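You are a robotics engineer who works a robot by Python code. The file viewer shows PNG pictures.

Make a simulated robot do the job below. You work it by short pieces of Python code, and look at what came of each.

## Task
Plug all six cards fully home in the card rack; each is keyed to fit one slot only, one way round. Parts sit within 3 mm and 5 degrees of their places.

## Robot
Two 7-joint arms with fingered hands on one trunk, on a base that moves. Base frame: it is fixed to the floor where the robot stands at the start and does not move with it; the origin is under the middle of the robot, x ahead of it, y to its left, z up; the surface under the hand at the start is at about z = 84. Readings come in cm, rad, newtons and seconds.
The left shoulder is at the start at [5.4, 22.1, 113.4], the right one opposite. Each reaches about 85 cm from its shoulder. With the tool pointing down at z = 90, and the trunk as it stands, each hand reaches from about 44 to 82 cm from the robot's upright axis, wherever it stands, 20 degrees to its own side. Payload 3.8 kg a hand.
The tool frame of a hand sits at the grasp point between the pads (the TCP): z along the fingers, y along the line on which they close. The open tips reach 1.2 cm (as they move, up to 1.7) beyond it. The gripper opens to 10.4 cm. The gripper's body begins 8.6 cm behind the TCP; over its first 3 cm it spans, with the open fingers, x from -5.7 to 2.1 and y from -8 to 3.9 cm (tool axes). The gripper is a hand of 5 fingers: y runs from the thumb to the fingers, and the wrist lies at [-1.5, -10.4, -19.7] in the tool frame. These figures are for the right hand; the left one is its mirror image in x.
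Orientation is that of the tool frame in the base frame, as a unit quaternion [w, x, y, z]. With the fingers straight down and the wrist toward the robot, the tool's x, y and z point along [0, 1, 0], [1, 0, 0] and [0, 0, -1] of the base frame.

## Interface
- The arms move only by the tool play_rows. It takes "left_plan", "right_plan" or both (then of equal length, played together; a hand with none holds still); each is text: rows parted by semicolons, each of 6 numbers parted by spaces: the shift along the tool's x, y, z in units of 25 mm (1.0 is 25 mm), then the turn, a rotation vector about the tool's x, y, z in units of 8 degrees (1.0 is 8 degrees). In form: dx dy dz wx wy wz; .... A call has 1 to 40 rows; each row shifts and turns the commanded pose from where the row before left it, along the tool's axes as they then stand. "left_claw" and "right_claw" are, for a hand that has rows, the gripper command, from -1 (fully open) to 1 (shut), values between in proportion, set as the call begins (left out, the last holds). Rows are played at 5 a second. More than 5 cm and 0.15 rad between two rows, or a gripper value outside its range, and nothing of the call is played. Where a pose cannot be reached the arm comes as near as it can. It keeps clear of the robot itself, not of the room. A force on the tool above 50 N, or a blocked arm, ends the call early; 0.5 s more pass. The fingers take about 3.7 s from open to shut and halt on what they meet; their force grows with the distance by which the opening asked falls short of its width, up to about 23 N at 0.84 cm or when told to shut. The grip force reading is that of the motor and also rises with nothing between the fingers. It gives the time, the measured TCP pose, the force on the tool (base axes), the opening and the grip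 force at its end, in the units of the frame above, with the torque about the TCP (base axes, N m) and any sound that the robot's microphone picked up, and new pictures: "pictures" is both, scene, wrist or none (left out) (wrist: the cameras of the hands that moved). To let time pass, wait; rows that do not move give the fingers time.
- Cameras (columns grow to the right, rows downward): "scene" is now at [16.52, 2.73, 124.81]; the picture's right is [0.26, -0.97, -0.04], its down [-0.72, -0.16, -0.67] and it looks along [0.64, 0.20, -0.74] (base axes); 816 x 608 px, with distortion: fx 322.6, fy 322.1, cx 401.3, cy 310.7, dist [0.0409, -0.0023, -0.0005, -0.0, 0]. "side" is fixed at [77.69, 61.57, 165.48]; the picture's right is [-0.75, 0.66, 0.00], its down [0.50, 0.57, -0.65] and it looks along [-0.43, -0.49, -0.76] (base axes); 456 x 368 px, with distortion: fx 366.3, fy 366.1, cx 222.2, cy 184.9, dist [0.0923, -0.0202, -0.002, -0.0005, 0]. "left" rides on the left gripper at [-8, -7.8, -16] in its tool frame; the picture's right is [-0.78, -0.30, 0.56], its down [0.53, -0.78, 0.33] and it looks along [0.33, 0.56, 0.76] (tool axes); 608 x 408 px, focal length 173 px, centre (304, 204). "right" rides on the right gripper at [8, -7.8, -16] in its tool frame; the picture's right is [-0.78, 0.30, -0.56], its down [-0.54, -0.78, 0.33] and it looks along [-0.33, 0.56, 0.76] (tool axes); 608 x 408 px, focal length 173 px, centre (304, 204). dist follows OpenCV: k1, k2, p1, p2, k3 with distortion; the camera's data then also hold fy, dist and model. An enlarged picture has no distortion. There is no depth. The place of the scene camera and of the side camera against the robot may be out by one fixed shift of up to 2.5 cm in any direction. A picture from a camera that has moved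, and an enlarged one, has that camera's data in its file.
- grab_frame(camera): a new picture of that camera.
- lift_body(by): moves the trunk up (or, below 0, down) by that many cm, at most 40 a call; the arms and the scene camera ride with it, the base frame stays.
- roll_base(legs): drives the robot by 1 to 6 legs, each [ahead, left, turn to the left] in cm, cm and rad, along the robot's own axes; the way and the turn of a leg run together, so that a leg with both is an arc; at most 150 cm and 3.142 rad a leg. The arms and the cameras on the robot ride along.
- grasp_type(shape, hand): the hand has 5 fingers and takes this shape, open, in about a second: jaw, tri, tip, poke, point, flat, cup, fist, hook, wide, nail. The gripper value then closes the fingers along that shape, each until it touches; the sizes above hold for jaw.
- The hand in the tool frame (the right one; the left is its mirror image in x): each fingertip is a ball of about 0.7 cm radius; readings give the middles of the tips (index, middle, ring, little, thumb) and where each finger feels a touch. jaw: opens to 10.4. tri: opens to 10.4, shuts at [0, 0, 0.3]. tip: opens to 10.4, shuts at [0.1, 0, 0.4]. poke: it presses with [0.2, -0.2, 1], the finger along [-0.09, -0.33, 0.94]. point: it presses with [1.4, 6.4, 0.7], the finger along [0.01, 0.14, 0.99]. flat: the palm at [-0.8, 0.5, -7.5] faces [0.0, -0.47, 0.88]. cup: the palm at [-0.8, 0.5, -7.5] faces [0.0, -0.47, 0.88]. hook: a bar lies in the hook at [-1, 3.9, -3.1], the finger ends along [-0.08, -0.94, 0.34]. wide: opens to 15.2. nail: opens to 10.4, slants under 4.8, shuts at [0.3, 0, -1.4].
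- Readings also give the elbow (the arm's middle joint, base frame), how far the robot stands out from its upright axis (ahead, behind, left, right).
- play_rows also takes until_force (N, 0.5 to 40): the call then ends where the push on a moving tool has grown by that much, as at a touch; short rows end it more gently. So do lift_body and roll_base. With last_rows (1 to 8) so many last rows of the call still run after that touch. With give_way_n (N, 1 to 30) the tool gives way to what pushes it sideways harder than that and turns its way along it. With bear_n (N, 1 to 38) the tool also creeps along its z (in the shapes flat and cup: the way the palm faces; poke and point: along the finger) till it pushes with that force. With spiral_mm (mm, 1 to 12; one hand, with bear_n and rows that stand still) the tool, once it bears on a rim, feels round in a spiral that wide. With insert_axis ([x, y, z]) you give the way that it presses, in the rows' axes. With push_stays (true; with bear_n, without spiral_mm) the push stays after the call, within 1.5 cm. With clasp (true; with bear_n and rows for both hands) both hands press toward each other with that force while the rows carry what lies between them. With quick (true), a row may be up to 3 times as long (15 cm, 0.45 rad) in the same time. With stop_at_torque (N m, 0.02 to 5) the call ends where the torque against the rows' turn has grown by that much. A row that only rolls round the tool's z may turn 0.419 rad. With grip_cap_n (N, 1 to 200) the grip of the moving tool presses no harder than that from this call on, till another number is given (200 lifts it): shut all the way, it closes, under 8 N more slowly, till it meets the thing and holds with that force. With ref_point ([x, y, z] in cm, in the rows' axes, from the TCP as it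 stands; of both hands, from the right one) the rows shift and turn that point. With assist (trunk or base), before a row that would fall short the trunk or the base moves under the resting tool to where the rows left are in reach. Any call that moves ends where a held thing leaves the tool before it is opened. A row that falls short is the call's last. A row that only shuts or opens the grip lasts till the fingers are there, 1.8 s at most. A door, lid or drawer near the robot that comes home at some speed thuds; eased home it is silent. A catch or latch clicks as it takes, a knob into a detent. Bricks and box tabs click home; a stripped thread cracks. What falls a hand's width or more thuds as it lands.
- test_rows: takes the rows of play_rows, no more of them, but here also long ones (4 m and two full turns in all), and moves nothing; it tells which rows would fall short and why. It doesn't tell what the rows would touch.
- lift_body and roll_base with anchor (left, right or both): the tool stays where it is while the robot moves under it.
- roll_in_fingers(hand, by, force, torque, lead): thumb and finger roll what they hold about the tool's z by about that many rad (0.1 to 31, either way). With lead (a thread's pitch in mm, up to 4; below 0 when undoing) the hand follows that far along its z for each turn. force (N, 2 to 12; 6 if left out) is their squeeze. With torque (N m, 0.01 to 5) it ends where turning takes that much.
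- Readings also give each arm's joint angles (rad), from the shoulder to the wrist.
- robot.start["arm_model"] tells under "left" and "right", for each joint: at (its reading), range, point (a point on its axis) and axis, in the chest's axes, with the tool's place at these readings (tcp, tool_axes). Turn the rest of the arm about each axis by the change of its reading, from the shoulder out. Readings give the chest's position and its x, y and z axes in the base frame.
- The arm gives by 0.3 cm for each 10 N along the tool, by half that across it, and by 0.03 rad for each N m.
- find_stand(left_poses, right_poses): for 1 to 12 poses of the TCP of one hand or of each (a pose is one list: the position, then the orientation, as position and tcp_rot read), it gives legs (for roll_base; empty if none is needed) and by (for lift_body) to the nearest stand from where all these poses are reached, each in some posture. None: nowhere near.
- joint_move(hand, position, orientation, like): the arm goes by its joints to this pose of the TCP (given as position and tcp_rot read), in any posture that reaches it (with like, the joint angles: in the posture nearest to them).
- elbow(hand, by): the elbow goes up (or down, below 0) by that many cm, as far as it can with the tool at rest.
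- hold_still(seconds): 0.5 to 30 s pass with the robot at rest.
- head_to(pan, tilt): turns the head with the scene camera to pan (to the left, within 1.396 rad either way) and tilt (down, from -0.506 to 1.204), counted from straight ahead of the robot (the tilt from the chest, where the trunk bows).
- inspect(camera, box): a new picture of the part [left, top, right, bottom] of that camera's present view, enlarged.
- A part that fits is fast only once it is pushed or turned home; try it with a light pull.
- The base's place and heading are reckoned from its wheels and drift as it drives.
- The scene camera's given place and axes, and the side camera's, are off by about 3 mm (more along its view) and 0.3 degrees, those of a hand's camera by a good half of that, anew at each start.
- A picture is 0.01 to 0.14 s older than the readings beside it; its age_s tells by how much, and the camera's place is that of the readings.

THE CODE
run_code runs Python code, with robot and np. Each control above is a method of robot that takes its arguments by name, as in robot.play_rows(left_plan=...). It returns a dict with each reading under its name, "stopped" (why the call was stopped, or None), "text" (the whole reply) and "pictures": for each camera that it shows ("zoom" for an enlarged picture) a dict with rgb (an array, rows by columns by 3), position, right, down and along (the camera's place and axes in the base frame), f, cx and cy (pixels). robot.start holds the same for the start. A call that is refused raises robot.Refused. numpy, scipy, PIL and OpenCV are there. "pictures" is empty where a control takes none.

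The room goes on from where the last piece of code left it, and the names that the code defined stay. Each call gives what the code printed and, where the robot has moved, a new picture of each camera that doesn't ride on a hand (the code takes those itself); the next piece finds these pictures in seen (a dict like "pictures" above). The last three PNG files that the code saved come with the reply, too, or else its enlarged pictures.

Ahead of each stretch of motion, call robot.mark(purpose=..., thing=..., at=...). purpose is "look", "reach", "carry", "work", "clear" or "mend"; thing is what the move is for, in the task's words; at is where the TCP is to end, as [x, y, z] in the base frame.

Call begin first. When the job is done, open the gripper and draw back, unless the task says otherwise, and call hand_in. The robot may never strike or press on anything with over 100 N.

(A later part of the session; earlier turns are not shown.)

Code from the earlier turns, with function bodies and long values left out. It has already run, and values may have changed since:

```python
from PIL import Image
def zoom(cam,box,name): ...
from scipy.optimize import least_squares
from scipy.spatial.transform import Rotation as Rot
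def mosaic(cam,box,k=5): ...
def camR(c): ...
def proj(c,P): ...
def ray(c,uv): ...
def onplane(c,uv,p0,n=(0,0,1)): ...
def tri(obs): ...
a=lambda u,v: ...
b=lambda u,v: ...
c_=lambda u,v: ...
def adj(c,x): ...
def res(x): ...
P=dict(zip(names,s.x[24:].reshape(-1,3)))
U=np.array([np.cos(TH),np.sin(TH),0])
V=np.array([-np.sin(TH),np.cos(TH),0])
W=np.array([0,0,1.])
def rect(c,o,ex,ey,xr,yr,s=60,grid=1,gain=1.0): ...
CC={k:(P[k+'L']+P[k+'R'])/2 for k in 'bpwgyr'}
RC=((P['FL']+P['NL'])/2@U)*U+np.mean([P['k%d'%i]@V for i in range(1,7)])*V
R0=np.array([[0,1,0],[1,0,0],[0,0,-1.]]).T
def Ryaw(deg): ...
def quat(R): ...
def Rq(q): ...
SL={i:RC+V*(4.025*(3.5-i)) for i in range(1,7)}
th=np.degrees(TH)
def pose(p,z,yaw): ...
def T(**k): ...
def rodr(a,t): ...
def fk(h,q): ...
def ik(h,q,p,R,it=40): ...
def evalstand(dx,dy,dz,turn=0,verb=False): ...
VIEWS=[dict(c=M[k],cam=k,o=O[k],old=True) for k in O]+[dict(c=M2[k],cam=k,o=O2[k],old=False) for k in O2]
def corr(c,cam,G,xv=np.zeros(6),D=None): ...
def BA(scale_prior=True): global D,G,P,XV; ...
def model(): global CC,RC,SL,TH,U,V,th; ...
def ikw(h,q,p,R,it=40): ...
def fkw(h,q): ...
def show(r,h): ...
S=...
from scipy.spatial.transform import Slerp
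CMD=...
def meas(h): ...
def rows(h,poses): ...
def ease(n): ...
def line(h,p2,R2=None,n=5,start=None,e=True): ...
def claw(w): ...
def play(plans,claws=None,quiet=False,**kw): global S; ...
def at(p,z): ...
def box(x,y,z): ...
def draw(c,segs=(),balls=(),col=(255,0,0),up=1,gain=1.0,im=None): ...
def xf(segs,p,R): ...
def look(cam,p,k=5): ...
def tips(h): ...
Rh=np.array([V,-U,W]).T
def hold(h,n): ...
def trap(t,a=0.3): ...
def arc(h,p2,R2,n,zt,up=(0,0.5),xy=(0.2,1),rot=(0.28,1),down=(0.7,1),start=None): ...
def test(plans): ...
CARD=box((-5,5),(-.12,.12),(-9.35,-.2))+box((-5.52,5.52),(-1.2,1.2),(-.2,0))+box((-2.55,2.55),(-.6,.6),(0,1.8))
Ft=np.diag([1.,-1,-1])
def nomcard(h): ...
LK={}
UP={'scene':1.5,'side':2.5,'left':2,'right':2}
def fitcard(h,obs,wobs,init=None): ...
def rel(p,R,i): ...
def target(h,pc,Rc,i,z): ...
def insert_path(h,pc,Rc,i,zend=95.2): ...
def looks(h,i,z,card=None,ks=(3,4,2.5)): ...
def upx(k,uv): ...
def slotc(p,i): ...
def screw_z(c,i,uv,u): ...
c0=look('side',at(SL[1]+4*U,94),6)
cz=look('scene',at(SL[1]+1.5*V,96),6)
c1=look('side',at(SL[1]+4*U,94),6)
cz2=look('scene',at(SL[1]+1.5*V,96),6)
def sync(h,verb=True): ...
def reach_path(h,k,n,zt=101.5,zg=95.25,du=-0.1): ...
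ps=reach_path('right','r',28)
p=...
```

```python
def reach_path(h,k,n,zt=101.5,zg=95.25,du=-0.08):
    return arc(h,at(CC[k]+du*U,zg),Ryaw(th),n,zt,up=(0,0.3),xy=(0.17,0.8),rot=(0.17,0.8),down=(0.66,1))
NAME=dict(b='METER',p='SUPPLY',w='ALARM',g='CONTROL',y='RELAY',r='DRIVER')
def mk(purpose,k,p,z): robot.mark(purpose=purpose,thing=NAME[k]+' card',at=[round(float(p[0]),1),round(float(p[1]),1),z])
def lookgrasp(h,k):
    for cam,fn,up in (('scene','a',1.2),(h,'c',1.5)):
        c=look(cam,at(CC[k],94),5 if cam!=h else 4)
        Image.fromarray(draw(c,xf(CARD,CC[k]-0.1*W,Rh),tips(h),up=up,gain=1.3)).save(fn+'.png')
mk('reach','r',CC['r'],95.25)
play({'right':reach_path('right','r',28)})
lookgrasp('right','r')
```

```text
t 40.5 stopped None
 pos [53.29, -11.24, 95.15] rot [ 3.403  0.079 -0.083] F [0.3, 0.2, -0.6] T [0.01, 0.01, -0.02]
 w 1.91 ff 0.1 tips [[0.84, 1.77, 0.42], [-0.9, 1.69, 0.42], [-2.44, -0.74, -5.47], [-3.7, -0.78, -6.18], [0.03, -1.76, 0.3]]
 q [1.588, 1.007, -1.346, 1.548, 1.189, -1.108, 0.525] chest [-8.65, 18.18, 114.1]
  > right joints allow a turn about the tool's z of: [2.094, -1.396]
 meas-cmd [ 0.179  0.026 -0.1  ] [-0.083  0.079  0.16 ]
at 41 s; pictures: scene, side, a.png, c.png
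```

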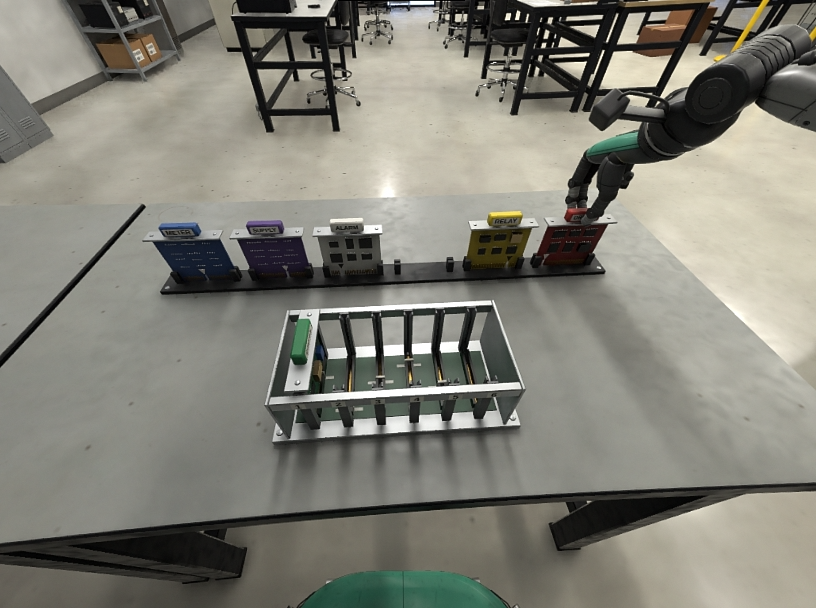

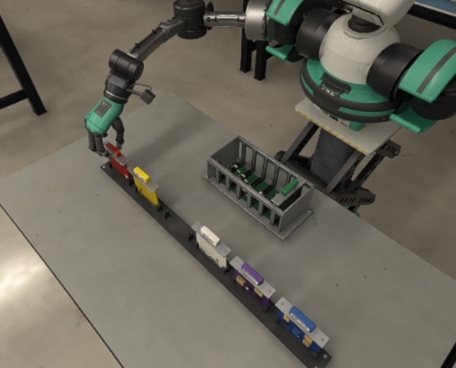

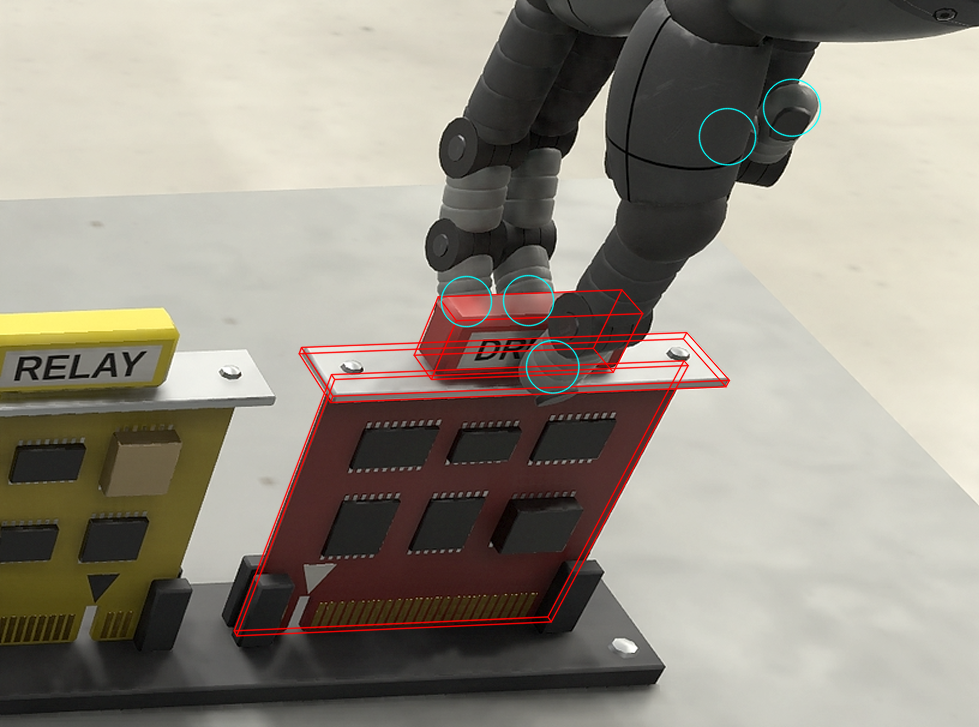

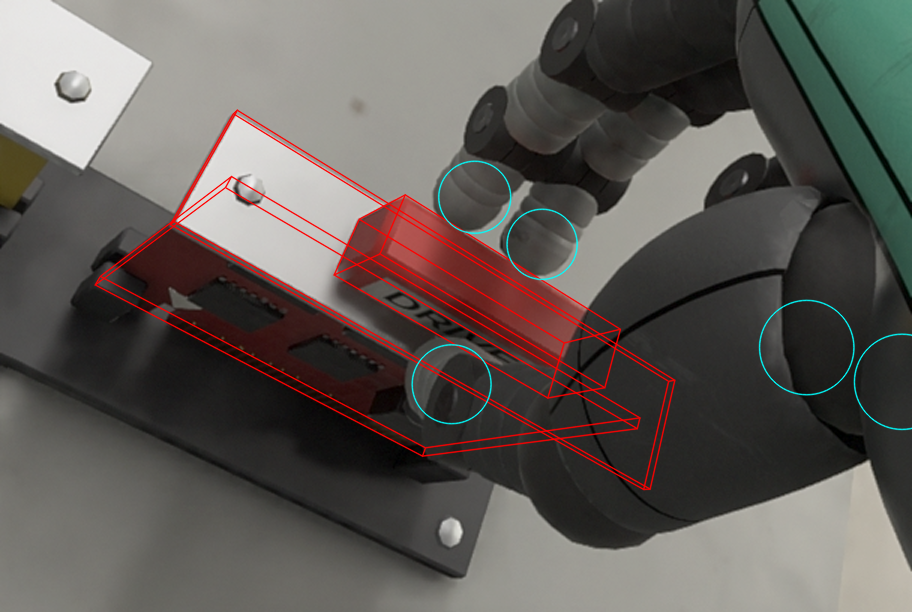

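```python
play({'right':hold('right',1)},{'right':1.0})
INH={'right':(np.array([-0.04,-0.12,1.34]),Rot.from_rotvec(np.radians([2.2,0,-1.3])).as_matrix()@Ft),
     'left':(np.array([0.04,-0.12,1.34]),Rot.from_rotvec(np.radians([2.2,0,1.3])).as_matrix()@Ft)}
SEATED={1:'g'}
def carry_path(h,i,n,zt,back=10,up=(0,0.48),xy=(0.17,1),rot=(0.3,1),down=(0.7,1),zh=104.0):
    p,R=CMD[h]
    Rd=Ryaw(th+(90 if h=='right' else -90))@Ft
    R2=Rd@INH[h][1].T;p2=at(SL[i],zh)-R2@INH[h][0]
    sl=Slerp([0,1],Rot.from_matrix([R,R2]));out=[];pm=p-back*U
    f=lambda t,w:float(trap((t-w[0])/(w[1]-w[0])))
    for t in np.arange(1,n+1)/n:
        s=f(t,xy);q=(1-s)**2*p+2*s*(1-s)*pm+s*s*p2;q[2]=p[2]+(zt-p[2])*f(t,up)+(p2[2]-zt)*f(t,down)
        out.append((q,sl(min(1,f(t,rot))).as_matrix()))
    return out
CPTS=np.array([[x,0,z] for x in np.linspace(-5,5,21) for z in np.linspace(-9.35,0,12)]+[[x,y,z] for x in np.linspace(-3.6,3.6,9) for y in(-1,1) for z in np.linspace(-6.7,-1.5,6)]+[[x,y,-.2] for x in np.linspace(-5.5,5.5,12) for y in(-1.2,1.2)])
def clear(h,k,ps):
    B=np.array([U,V,W]);obs={}
    for j in CC:
        c=B@CC[j]
        if j!=k and j not in SEATED.values():
            obs[j]=(c+[-1.2,-5.55,-9.5],c+[1.2,5.55,0]);obs[j+'h']=(c+[-.6,-2.6,0],c+[.6,2.6,1.75])
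    c=B@RC;obs['rack']=(c+[-6.5,-13.3,84],c+[6.5,13.3,93.6])
    for i in SEATED:
        c=B@SL[i];obs[i]=(c+[-5.55,-1.2,90],c+[5.55,1.2,94.6]);obs[str(i)+'h']=(c+[-2.6,-.6,94],c+[2.6,.6,96.3])
    full=[CMD[h]]+ps;m={o:99 for o in obs}
    for a,b in zip(full,full[1:]):
        for p,R in line(h,b[0],b[1],3,start=a,e=False):
            X=(p+R@INH[h][0]+CPTS@(R@INH[h][1]).T)@B.T
            for o,(lo,hi) in obs.items(): m[o]=min(m[o],np.linalg.norm(np.maximum(0,np.maximum(lo-X,X-hi)),axis=1).min())
    print({o:round(float(v),1) for o,v in m.items() if v<5},'max step',max(np.linalg.norm(a[0]-b[0]) for a,b in zip(full,full[1:])),max(Rot.from_matrix(a[1].T@b[1]).magnitude() for a,b in zip(full,full[1:])))
    print([np.round(B@(p-full[0][0]),1).tolist() for p,R in ps[:9]])
ps=carry_path('right',2,28,107);clear('right','r',ps);test({'right':ps});
```

```text
t 41.8 stopped None
 pos [53.3, -11.26, 95.15] rot [ 3.324  0.    -0.   ] F [0.5, -0.1, -0.2] T [0.01, -0.07, -0.08]
 w 0.87 ff 22.8 tips [[0.83, 1.08, 0.38], [-0.85, 1.11, 0.31], [-2.6, -0.64, -5.97], [-3.63, -0.75, -6.55], [-0.03, -1.13, 0.19]]
 q [1.588, 1.009, -1.346, 1.55, 1.185, -1.107, 0.527] chest [-8.64, 18.17, 114.1]
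  > right_touch: [[1.02, 0.89, 0.83], [-0.94, 0.6, 0.28], -, -, [-0.05, -0.78, 0.23]]
  > right joints allow a turn about the tool's z of: [2.094, -1.396]
 meas-cmd [ 0.189  0.006 -0.1  ] [-0.     0.     0.081]
{'y': 1.6, 'yh': 4.5, 'rack': 1.1, 1: 2.8, '1h': 2.6} max step 3.789953335691388 0.11286306427527576
[[0.0, 0.0, 0.2], [0.0, 0.0, 0.6], [0.0, 0.0, 1.4], [0.0, 0.0, 2.5], [-0.0, 0.0, 3.7], [-0.1, 0.0, 5.0], [-0.4, 0.0, 6.2], [-0.9, 0.1, 7.5], [-1.6, 0.2, 8.7]]
every row is in reach
right fingertips at the last pose, as now bent (base frame): [[27.1, 26.0, 105.0], [28.9, 26.0, 105.1], [30.5, 24.1, 111.3], [31.6, 24.0, 111.9], [28.0, 23.7, 105.1]]
at 42 s; pictures: scene, side
```

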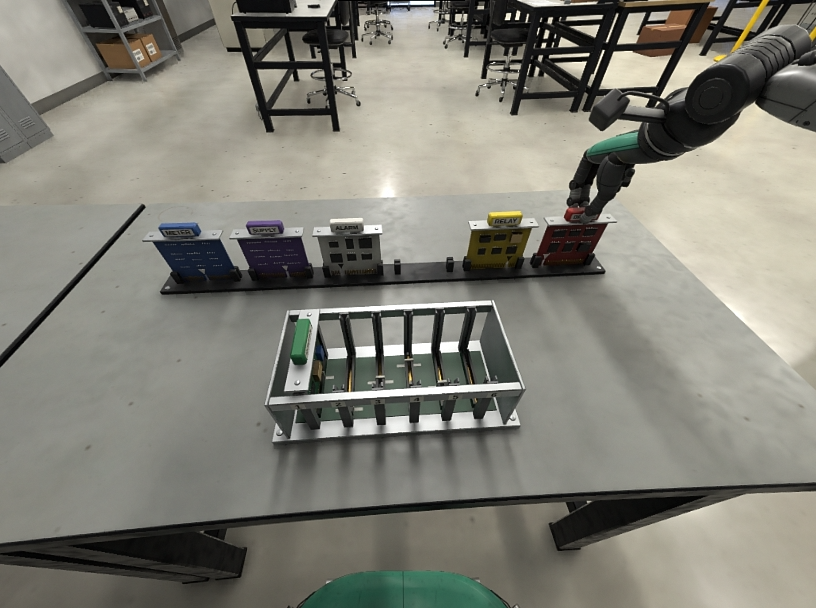

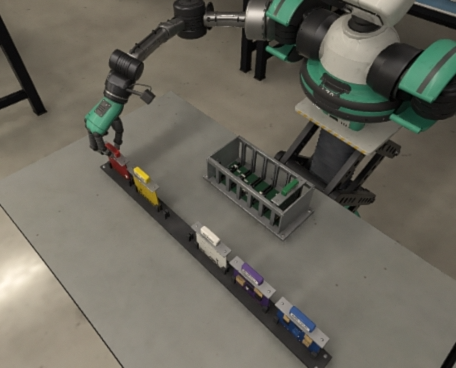

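```python
def nomcard(h):
    p,R=meas(h);return p+R@INH[h][0],R@INH[h][1]
mk('carry','r',SL[2],95.8)
play({'right':ps})
looks('right',2,98,ks=(3,4,2.5))
```

```text
t 47.9 stopped None
 pos [27.96, 24.95, 105.4] rot [92.176  0.046  2.405] F [0.4, -0.4, -0.2] T [0.02, 0.03, -0.02]
 w 0.77 ff 22.5 tips [[0.83, 1.08, 0.38], [-0.62, 1.16, 0.33], [-2.47, -0.5, -6.5], [-3.68, -0.6, -6.99], [0.01, -1.25, 0.33]]
 q [1.703, 0.529, -1.216, 1.925, 1.808, -1.223, -0.201] chest [-8.63, 18.18, 114.06]
  > right_touch: [[1.08, 0.78, 0.65], [-0.65, 0.73, 0.41], -, -, [0.08, -0.76, 0.34]]
  > right joints allow a turn about the tool's z of: [3.491, -2.618]
 meas-cmd [-0.05   0.05   0.056] [ 0.208 -0.063  0.233]
at 48 s; pictures: scene, side, a.png, b.png, c.png
```

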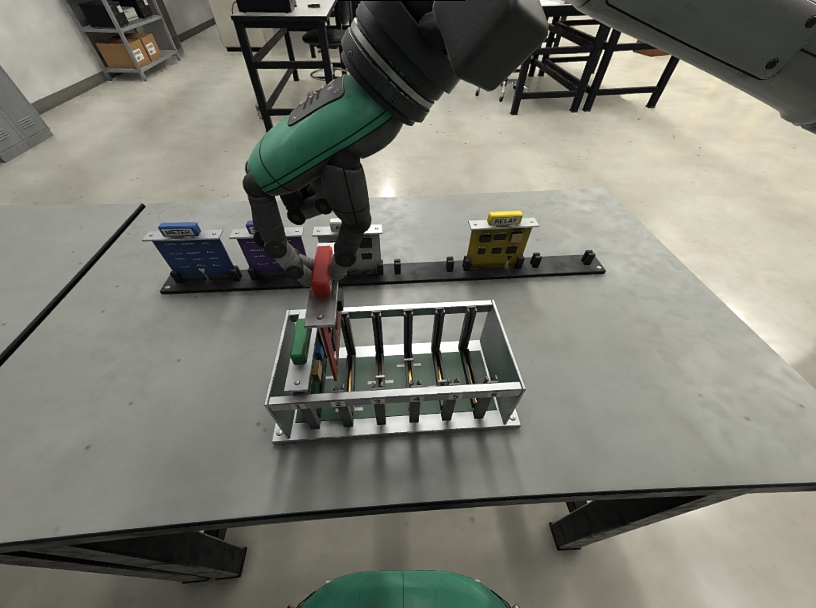

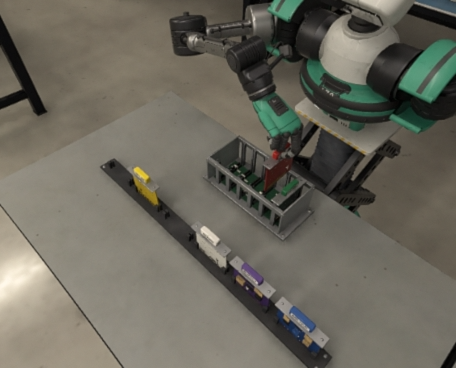

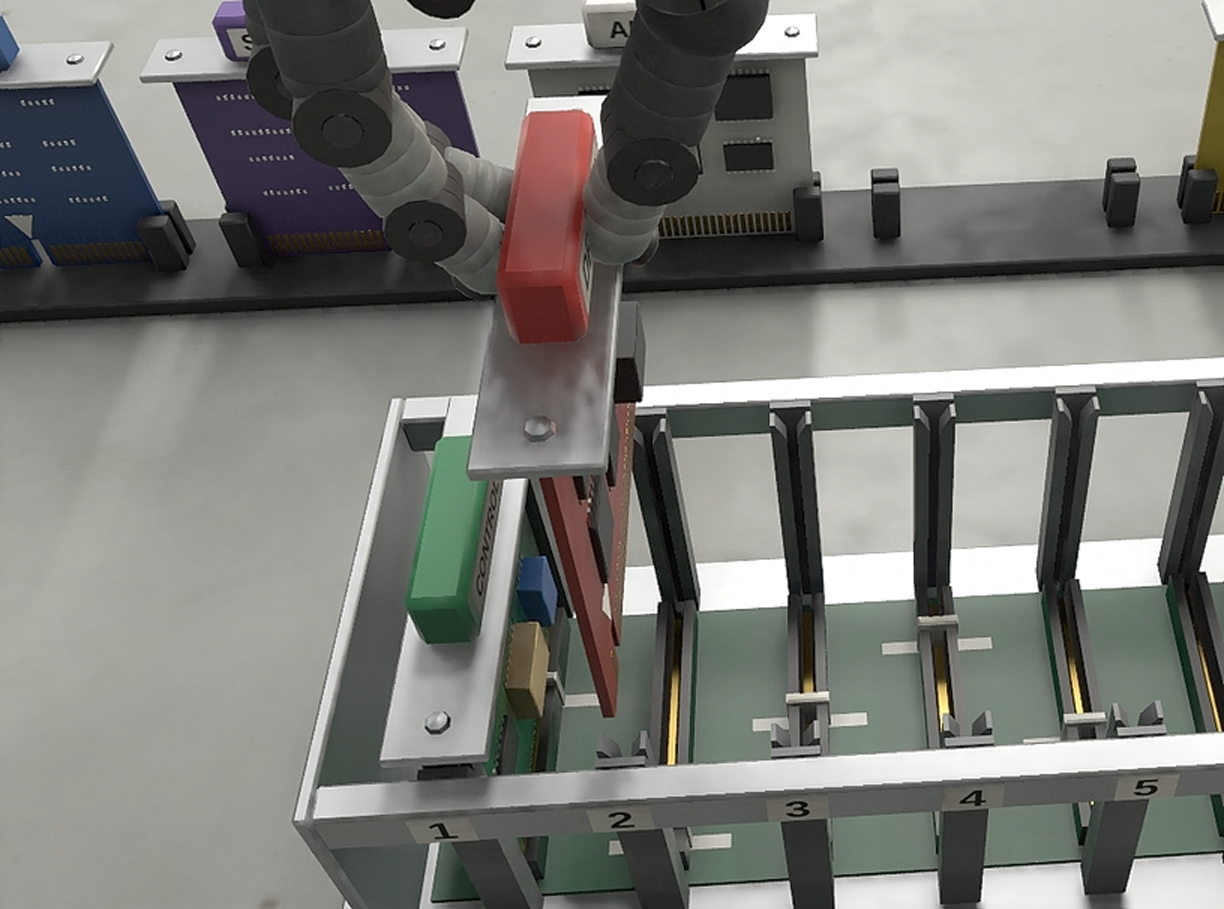

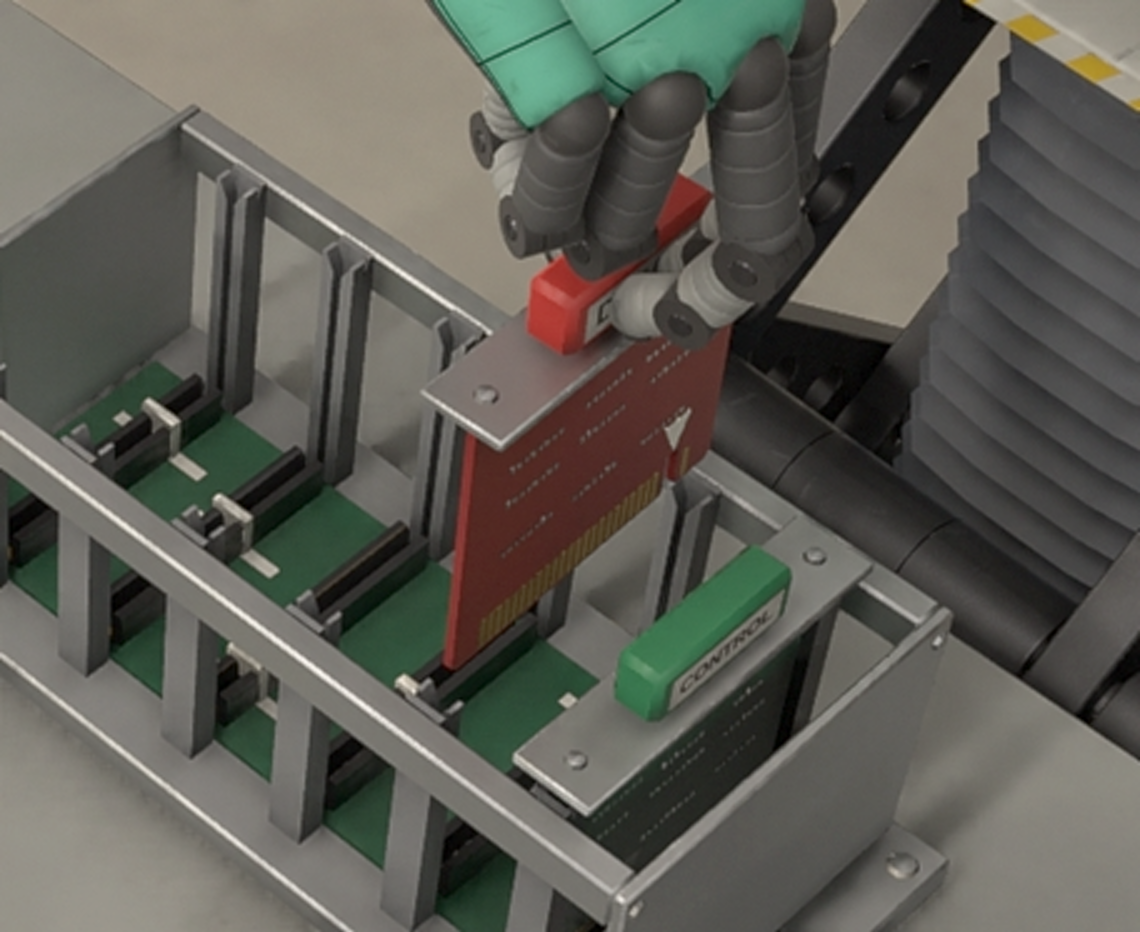

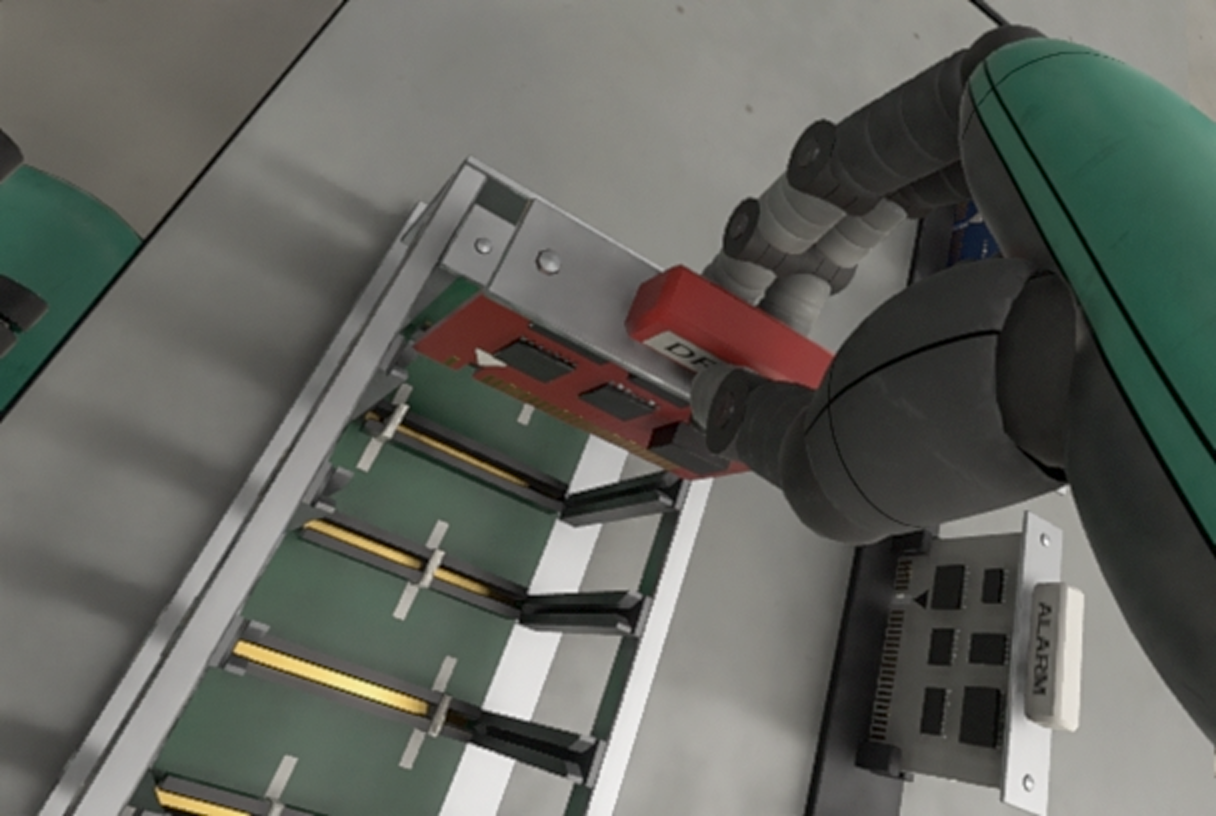

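```python
for ZB in (-9.35,-9.15):
  pc,Rc=fitcard('right',{'scene':[((4.6,0,.1),(539,428)),((4.98,0,ZB),(608,716)),((5.5,-1.2,0),(467,471)),((5.5,1.2,0),(606,468)),((-5.5,-1.2,0),(528,99))],
 'side':[((-4.6,0,.1),(486,394)),((-4.98,0,ZB),(449,667)),((3.3,-.12,-7.85),(676,451)),((-5.5,-1.2,0),(500,444)),((-5.5,1.2,0),(422,390))],
 'right':[((4.6,0,.1),(548,261)),((4.98,.12,ZB),(413,348)),((-4.98,.12,ZB),(685,479)),((3.3,.12,-7.85),(476,364))]},
 {'scene':dict(wL=(533,42),wR=(793,32),pL=(173,55),pR=(437,44),bR=(75,59),k3=(808,696),k4=(937,619),k5=(1085,717)),
  'side':dict(NL=(902,864),k6=(161,409),k5=(233,506)),
  'right':dict(k2=(393,422),k3=(430,569),k4=(438,718),wL=(1045,540),wR=(1028,782))})
  rel(pc,Rc,2)
print('green near screw',slotc(tri([(LK['scene'],upx('scene',(438,722))),(LK['side'],upx('side',(815,555)))]),1))
```

```text
scene [[0.4, -1.0], [-0.1, 6.6], [-1.8, 1.8], [-0.5, -1.8], [-0.3, -1.3]] | [[-0.0, 0.5], [-0.8, -0.0], [0.8, -0.2], [0.2, 0.6], [0.4, -0.4], [-0.4, -1.4], [1.1, 0.1], [-0.1, -1.1]] [-0.003  0.057  0.019] [-0.057 -0.017 -0.007]
side [[0.5, -2.2], [0.3, 4.7], [-1.5, -0.5], [1.5, -0.8], [-3.1, -0.7]] | [[1.3, -0.5], [-0.3, 1.0], [-0.4, 0.4]] [ 0.008  0.004 -0.005] [ 0.015 -0.014  0.006]
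right [[1.4, 0.8], [-4.2, 0.4], [3.3, 2.0], [2.3, 0.1]] | [[0.1, -0.7], [1.2, 0.5], [0.6, -0.7], [-1.7, -0.4], [-0.7, 1.3]] [ 0.25  -0.049 -0.042] [-0.015 -0.044 -0.07 ]
in hand [-0.092 -0.202  1.188] [ 1.109  0.863 -1.912]
   (0, 0, 0) [  0.005  -0.031 104.205]
   (5, 0, -9.35) [-5.12   0.104 94.924]
   (-5, 0, -9.35) [ 4.878  0.256 94.792]
scene [[0.6, -0.5], [-0.9, 3.4], [-1.7, 2.3], [-0.3, -1.4], [-0.1, -0.0]] | [[-0.1, 0.4], [-0.8, -0.1], [0.7, -0.2], [0.1, 0.5], [0.3, -0.4], [-0.3, -1.3], [1.2, 0.2], [0.1, -0.9]] [ 0.003  0.052 -0.007] [-0.048 -0.033 -0.001]
side [[0.4, -1.1], [1.1, -0.1], [-1.4, -0.5], [1.3, 0.5], [-3.2, 0.5]] | [[1.2, -0.3], [-0.4, 1.1], [-0.5, 0.6]] [ 0.008  0.004 -0.006] [ 0.015 -0.013  0.006]
right [[0.8, 1.4], [-3.4, -0.8], [5.1, 1.6], [1.2, 0.3]] | [[0.1, -0.6], [1.2, 0.6], [0.6, -0.6], [-1.8, -0.4], [-0.8, 1.3]] [ 0.246 -0.051 -0.039] [-0.01  -0.047 -0.07 ]
in hand [-0.088 -0.209  1.216] [ 1.137  0.993 -1.929]
   (0, 0, 0) [  0.001  -0.036 104.176]
   (5, 0, -9.35) [-5.145  0.093 94.907]
   (-5, 0, -9.35) [ 4.852  0.248 94.752]
green near screw [-4.671 -0.018 94.597]
at 48 s; pictures: none, as the robot has not moved
```

```python
ZB=-9.15;XB=4.94
def insert(h,k,i,pc,Rc):
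    dz=meas(h)[0][2]-pc[2]
    ps=insert_path(h,pc,Rc,i,zend=95.7)
    play({h:ps},until_force=12)
    if S['stopped']: sync(h);return False
    mk('work',k,SL[i],95.8)
    p,R=CMD[h]
    ps=line(h,at(p,94.46+dz-1.15),n=7,e=False);ps+=[ps[-1]]*2
    play({h:ps},until_force=25)
    if S['stopped']: sync(h)
    return True
insert('right','r',2,pc,Rc)
def seatcheck(fn='c'):
    a=look('side',at(RC+2*U,94),3.6);b=look('scene',at(RC-1*U,94),3)
    Image.fromarray(np.vstack([rect(a,at(RC,94.58),-V,-U,(-12.5,12.5),(-6.6,-3),s=60,grid=1,gain=1.2),rect(b,at(RC,94.58),-V,-U,(-12.5,12.5),(-6.6,6.6),s=60,grid=1)])).save(fn+'.png')
seatcheck()
```

```text
t 50.5 stopped stopped in row 10 (right hand): the force on the tool changed by as much as was asked; the commanded pose now lies on the row's line, as far along as the tool got
 pos [27.82, 25.09, 103.56] rot [91.273 -1.132  1.273] F [-0.7, -0.7, 2.6] T [-0.02, -0.05, 0.01]
 w 0.9 ff 22.8 tips [[0.77, 1.21, 0.45], [-0.97, 1.01, 0.22], [-2.47, -0.5, -6.5], [-3.68, -0.6, -6.99], [0.18, -1.15, 0.22]]
 q [1.705, 0.534, -1.258, 1.953, 1.759, -1.192, -0.176] chest [-8.56, 18.05, 114.0]
  > right_touch: [[0.94, 0.78, 0.55], [-1.05, 0.55, 0.28], -, -, [0.05, -0.62, 0.27]]
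  > right joints allow a turn about the tool's z of: [3.491, -2.618]
  > stopped in row 10 (right hand): the force on the tool changed by as much as was asked; the commanded pose now lies on the row's line, as far along as the tool got
 meas-cmd [-0.119  0.076  6.641] [ 0.098 -0.184 -0.054]
sync right [ 27.906  24.97  103.481] change [-0.033 -0.044  6.562] [0.015 0.044 0.003]
at 51 s; pictures: scene, side, c.png
```

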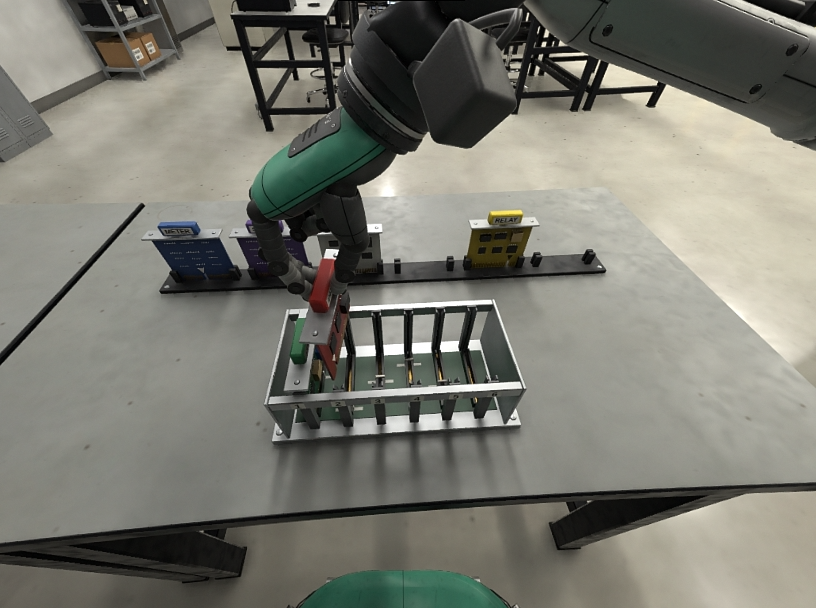

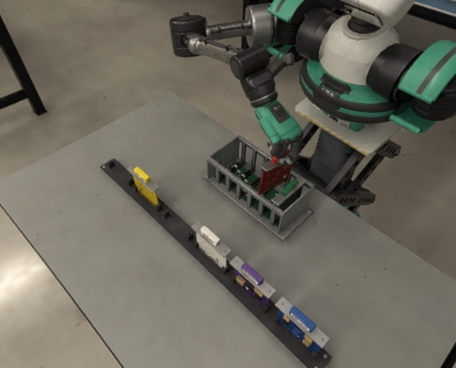

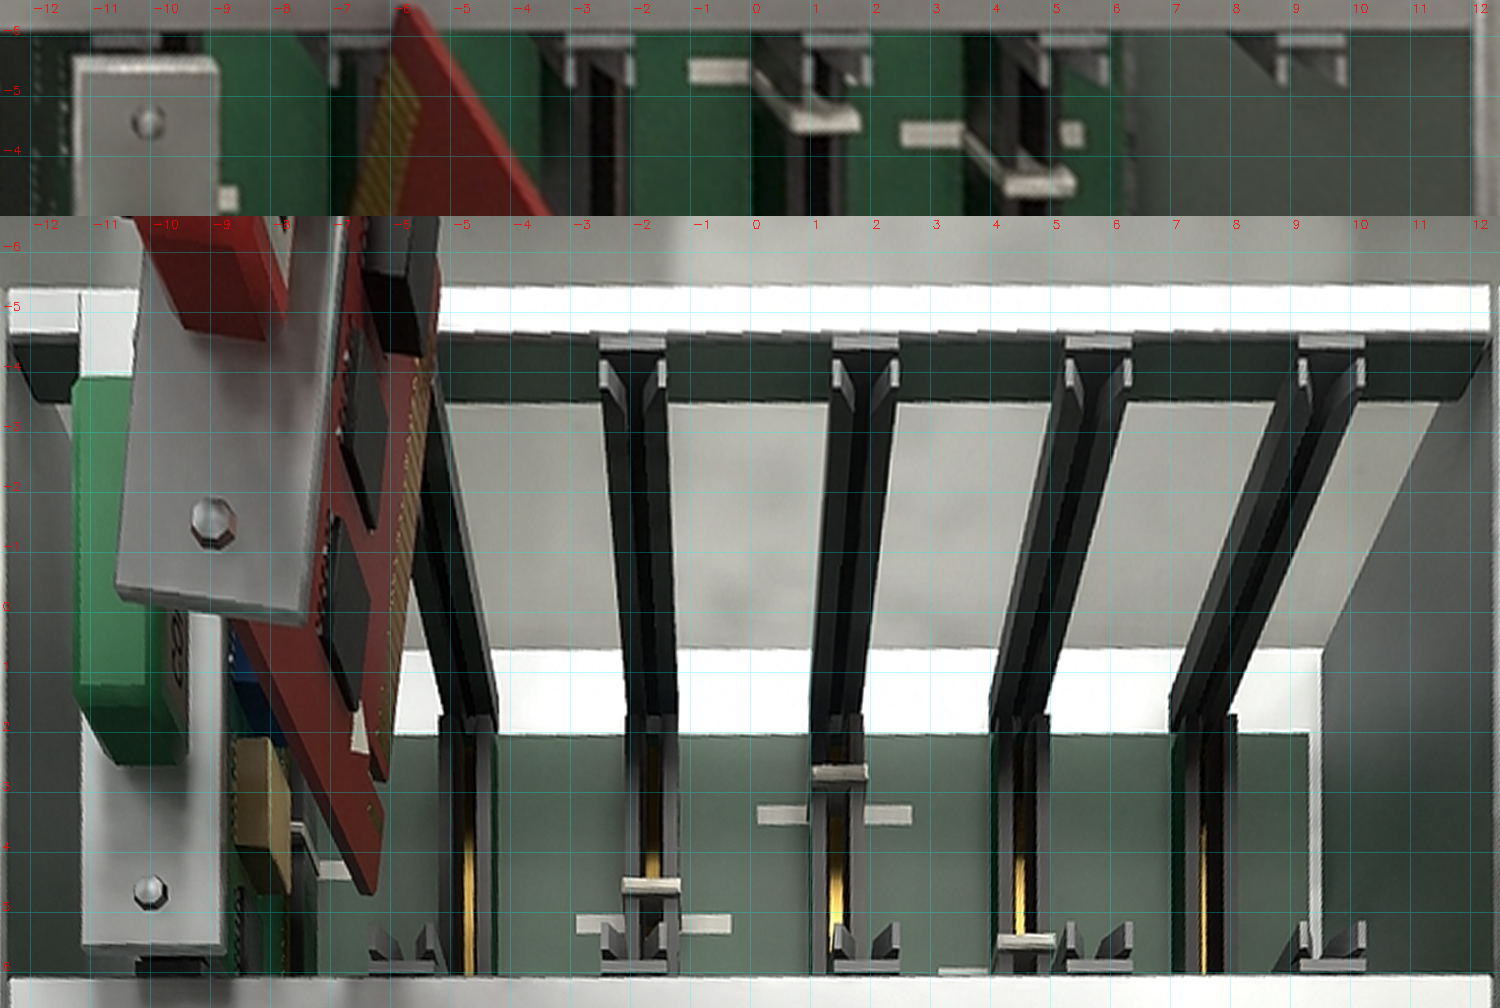

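```python
LKold=dict(LK)
looks('right',2,98,ks=(3,4,2.5))
```

```text
at 51 s; pictures: a.png, b.png, c.png
```

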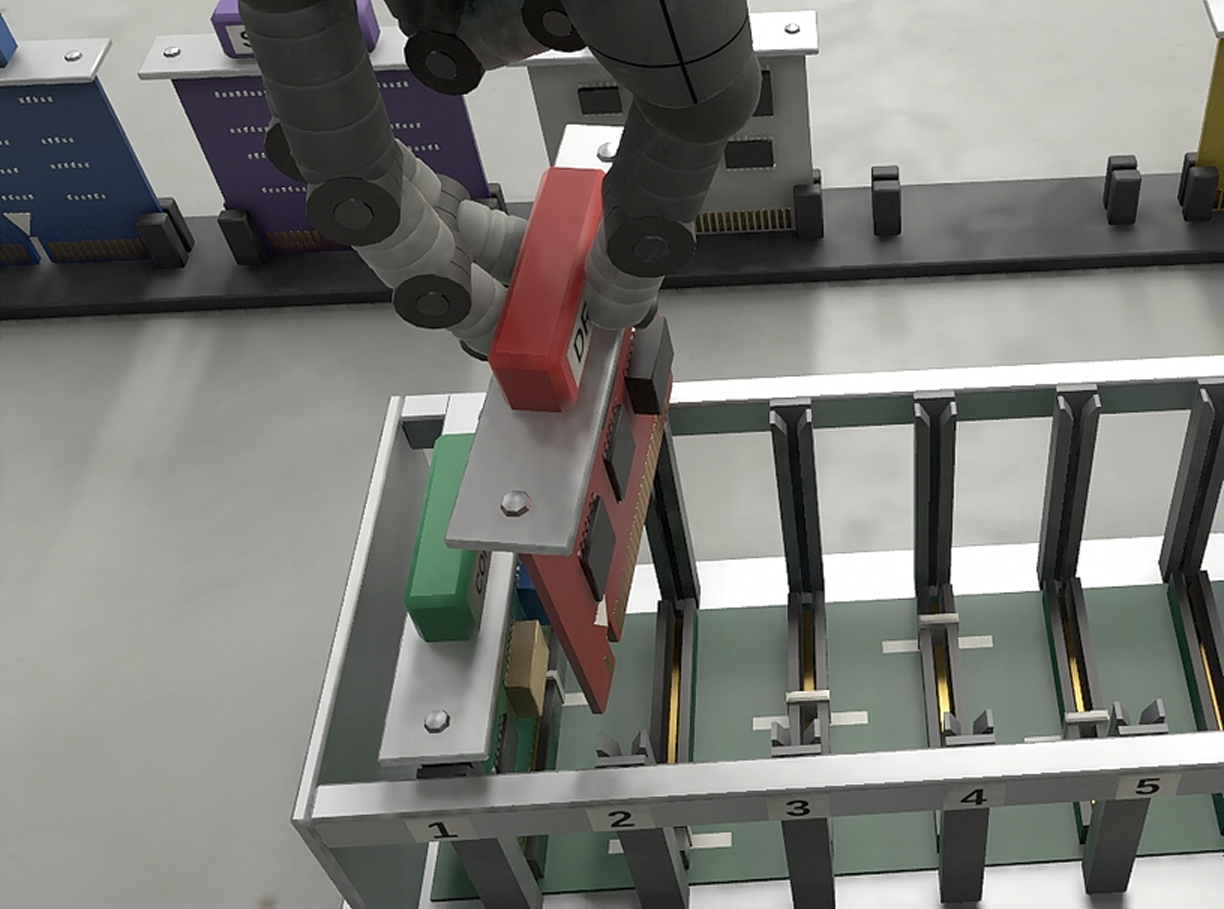

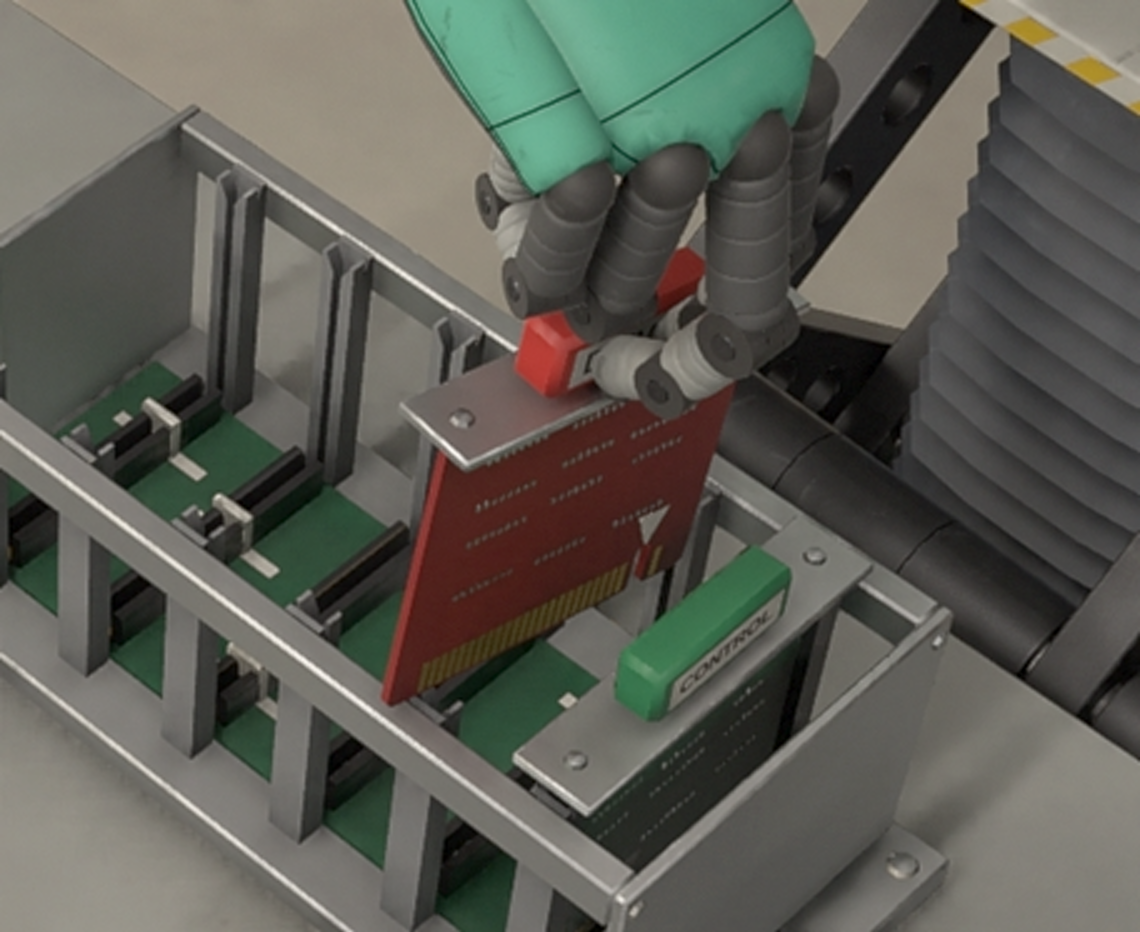

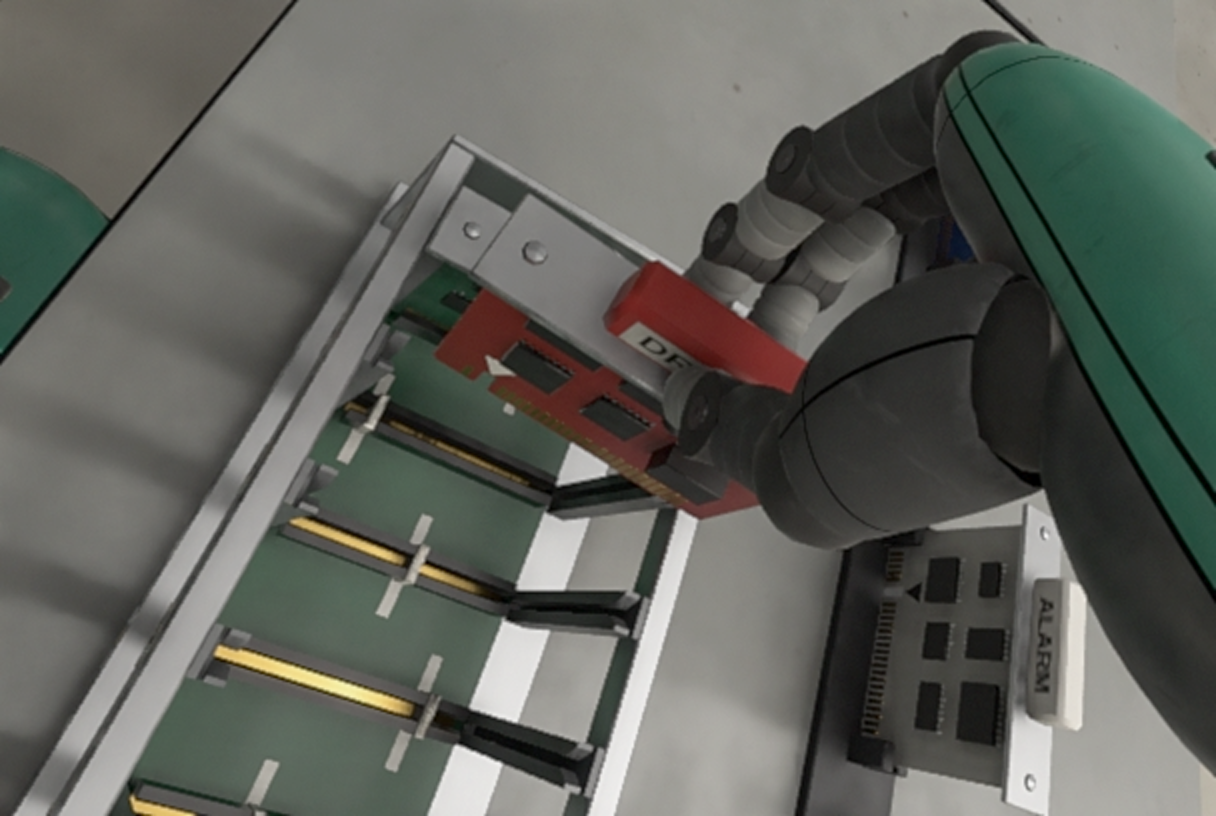

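```python
def reg(c,k,wo):
    sp=0.02 if k=='side' else 0.1
    def res(x):
        cc=adj(c,x);return np.r_[np.ravel([(proj(cc,P[n])+0.5)*UP[k]-0.5-uv for n,uv in wo.items()])/1.0,x[:3]/sp,x[3:]/np.radians(sp)]
    return adj(c,least_squares(res,np.zeros(6)).x)
wo_old={'scene':dict(wL=(533,42),wR=(793,32),pL=(173,55),pR=(437,44),bR=(75,59),k3=(808,696),k4=(937,619),k5=(1085,717)),
  'side':dict(NL=(902,864),k6=(161,409),k5=(233,506)),
  'right':dict(k2=(393,422),k3=(430,569),k4=(438,718),wL=(1045,540),wR=(1028,782))}
wo_new={'scene':dict(wR=(793,28),pL=(172,51),bR=(73,56),k3=(808,694),k4=(938,617),k5=(1086,715)),
  'side':dict(NL=(902,864),k6=(161,409),k5=(233,506)),
  'right':dict(k2=(374,414),k3=(415,564),k4=(425,717),wL=(1046,534),wR=(1030,782))}
A_={k:reg(LKold[k],k,wo_old[k]) for k in wo_old};B_={k:reg(LK[k],k,wo_new[k]) for k in wo_new}
def T3(cs,i,**o):
    p=tri([(cs[k],upx(k,uv)) for k,uv in o.items()])
    print('   ',slotc(p,i),[np.round((proj(cs[k],p)+0.5)*UP[k]-0.5-uv,1).tolist() for k,uv in o.items()]);return p
print('before')
n0=T3(A_,2,scene=(608,716),right=(414,346));f0=T3(A_,2,side=(444,664),right=(685,479));s0=T3(A_,2,scene=(539,428),right=(548,261))
print('now')
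n1=T3(B_,2,scene=(605,713),right=(434,355),side=(668,558));f1=T3(B_,2,side=(382,701),right=(700,518),scene=(672,380));s1=T3(B_,2,scene=(515,503),right=(535,251));s2=T3(B_,2,scene=(607,152),side=(463,418))
print(np.linalg.norm(n1-f1),np.linalg.norm(s1-s2),np.linalg.norm(s1-n1),np.linalg.norm(s2-f1))
for z in (93.4,93.6):
    Image.fromarray(np.vstack([np.hstack([rect(c,at(SL[3]+s_*5*U,z),-V,-U,(-1.5,1.5),(-1.5,1.5),s=130,grid=0.5,gain=1.4) for c in (VIEWS[0]['C'],VIEWS[1]['C'],VIEWS[3]['C'],VIEWS[4]['C'])]) for s_ in (1,-1)])).save('g%d.png'%round(z*10))
```

```text
before
    [-5.027  0.051 95.125] [[0.2, 0.1], [0.1, -0.1]]
    [ 4.74   0.08  94.813] [[3.0, 0.5], [0.5, 2.3]]
    [ -4.647  -0.141 104.427] [[-0.3, -0.1], [-0.2, 0.2]]
now
    [-3.502  0.668 92.622] [[-1.9, -0.7], [-0.9, 3.5], [2.7, 0.0]]
    [ 6.163 -0.669 93.963] [[-0.1, 0.2], [-1.8, 1.2], [-1.8, -1.5]]
    [ -4.375   0.828 101.959] [[-2.0, -1.1], [-1.5, 1.3]]
    [  4.679  -0.444 103.074] [[0.2, -0.1], [0.2, 0.1]]
9.84865543488963 9.210059192512269 9.3799640828373 9.23385378081803
at 51 s; pictures: g934.png, g936.png
```

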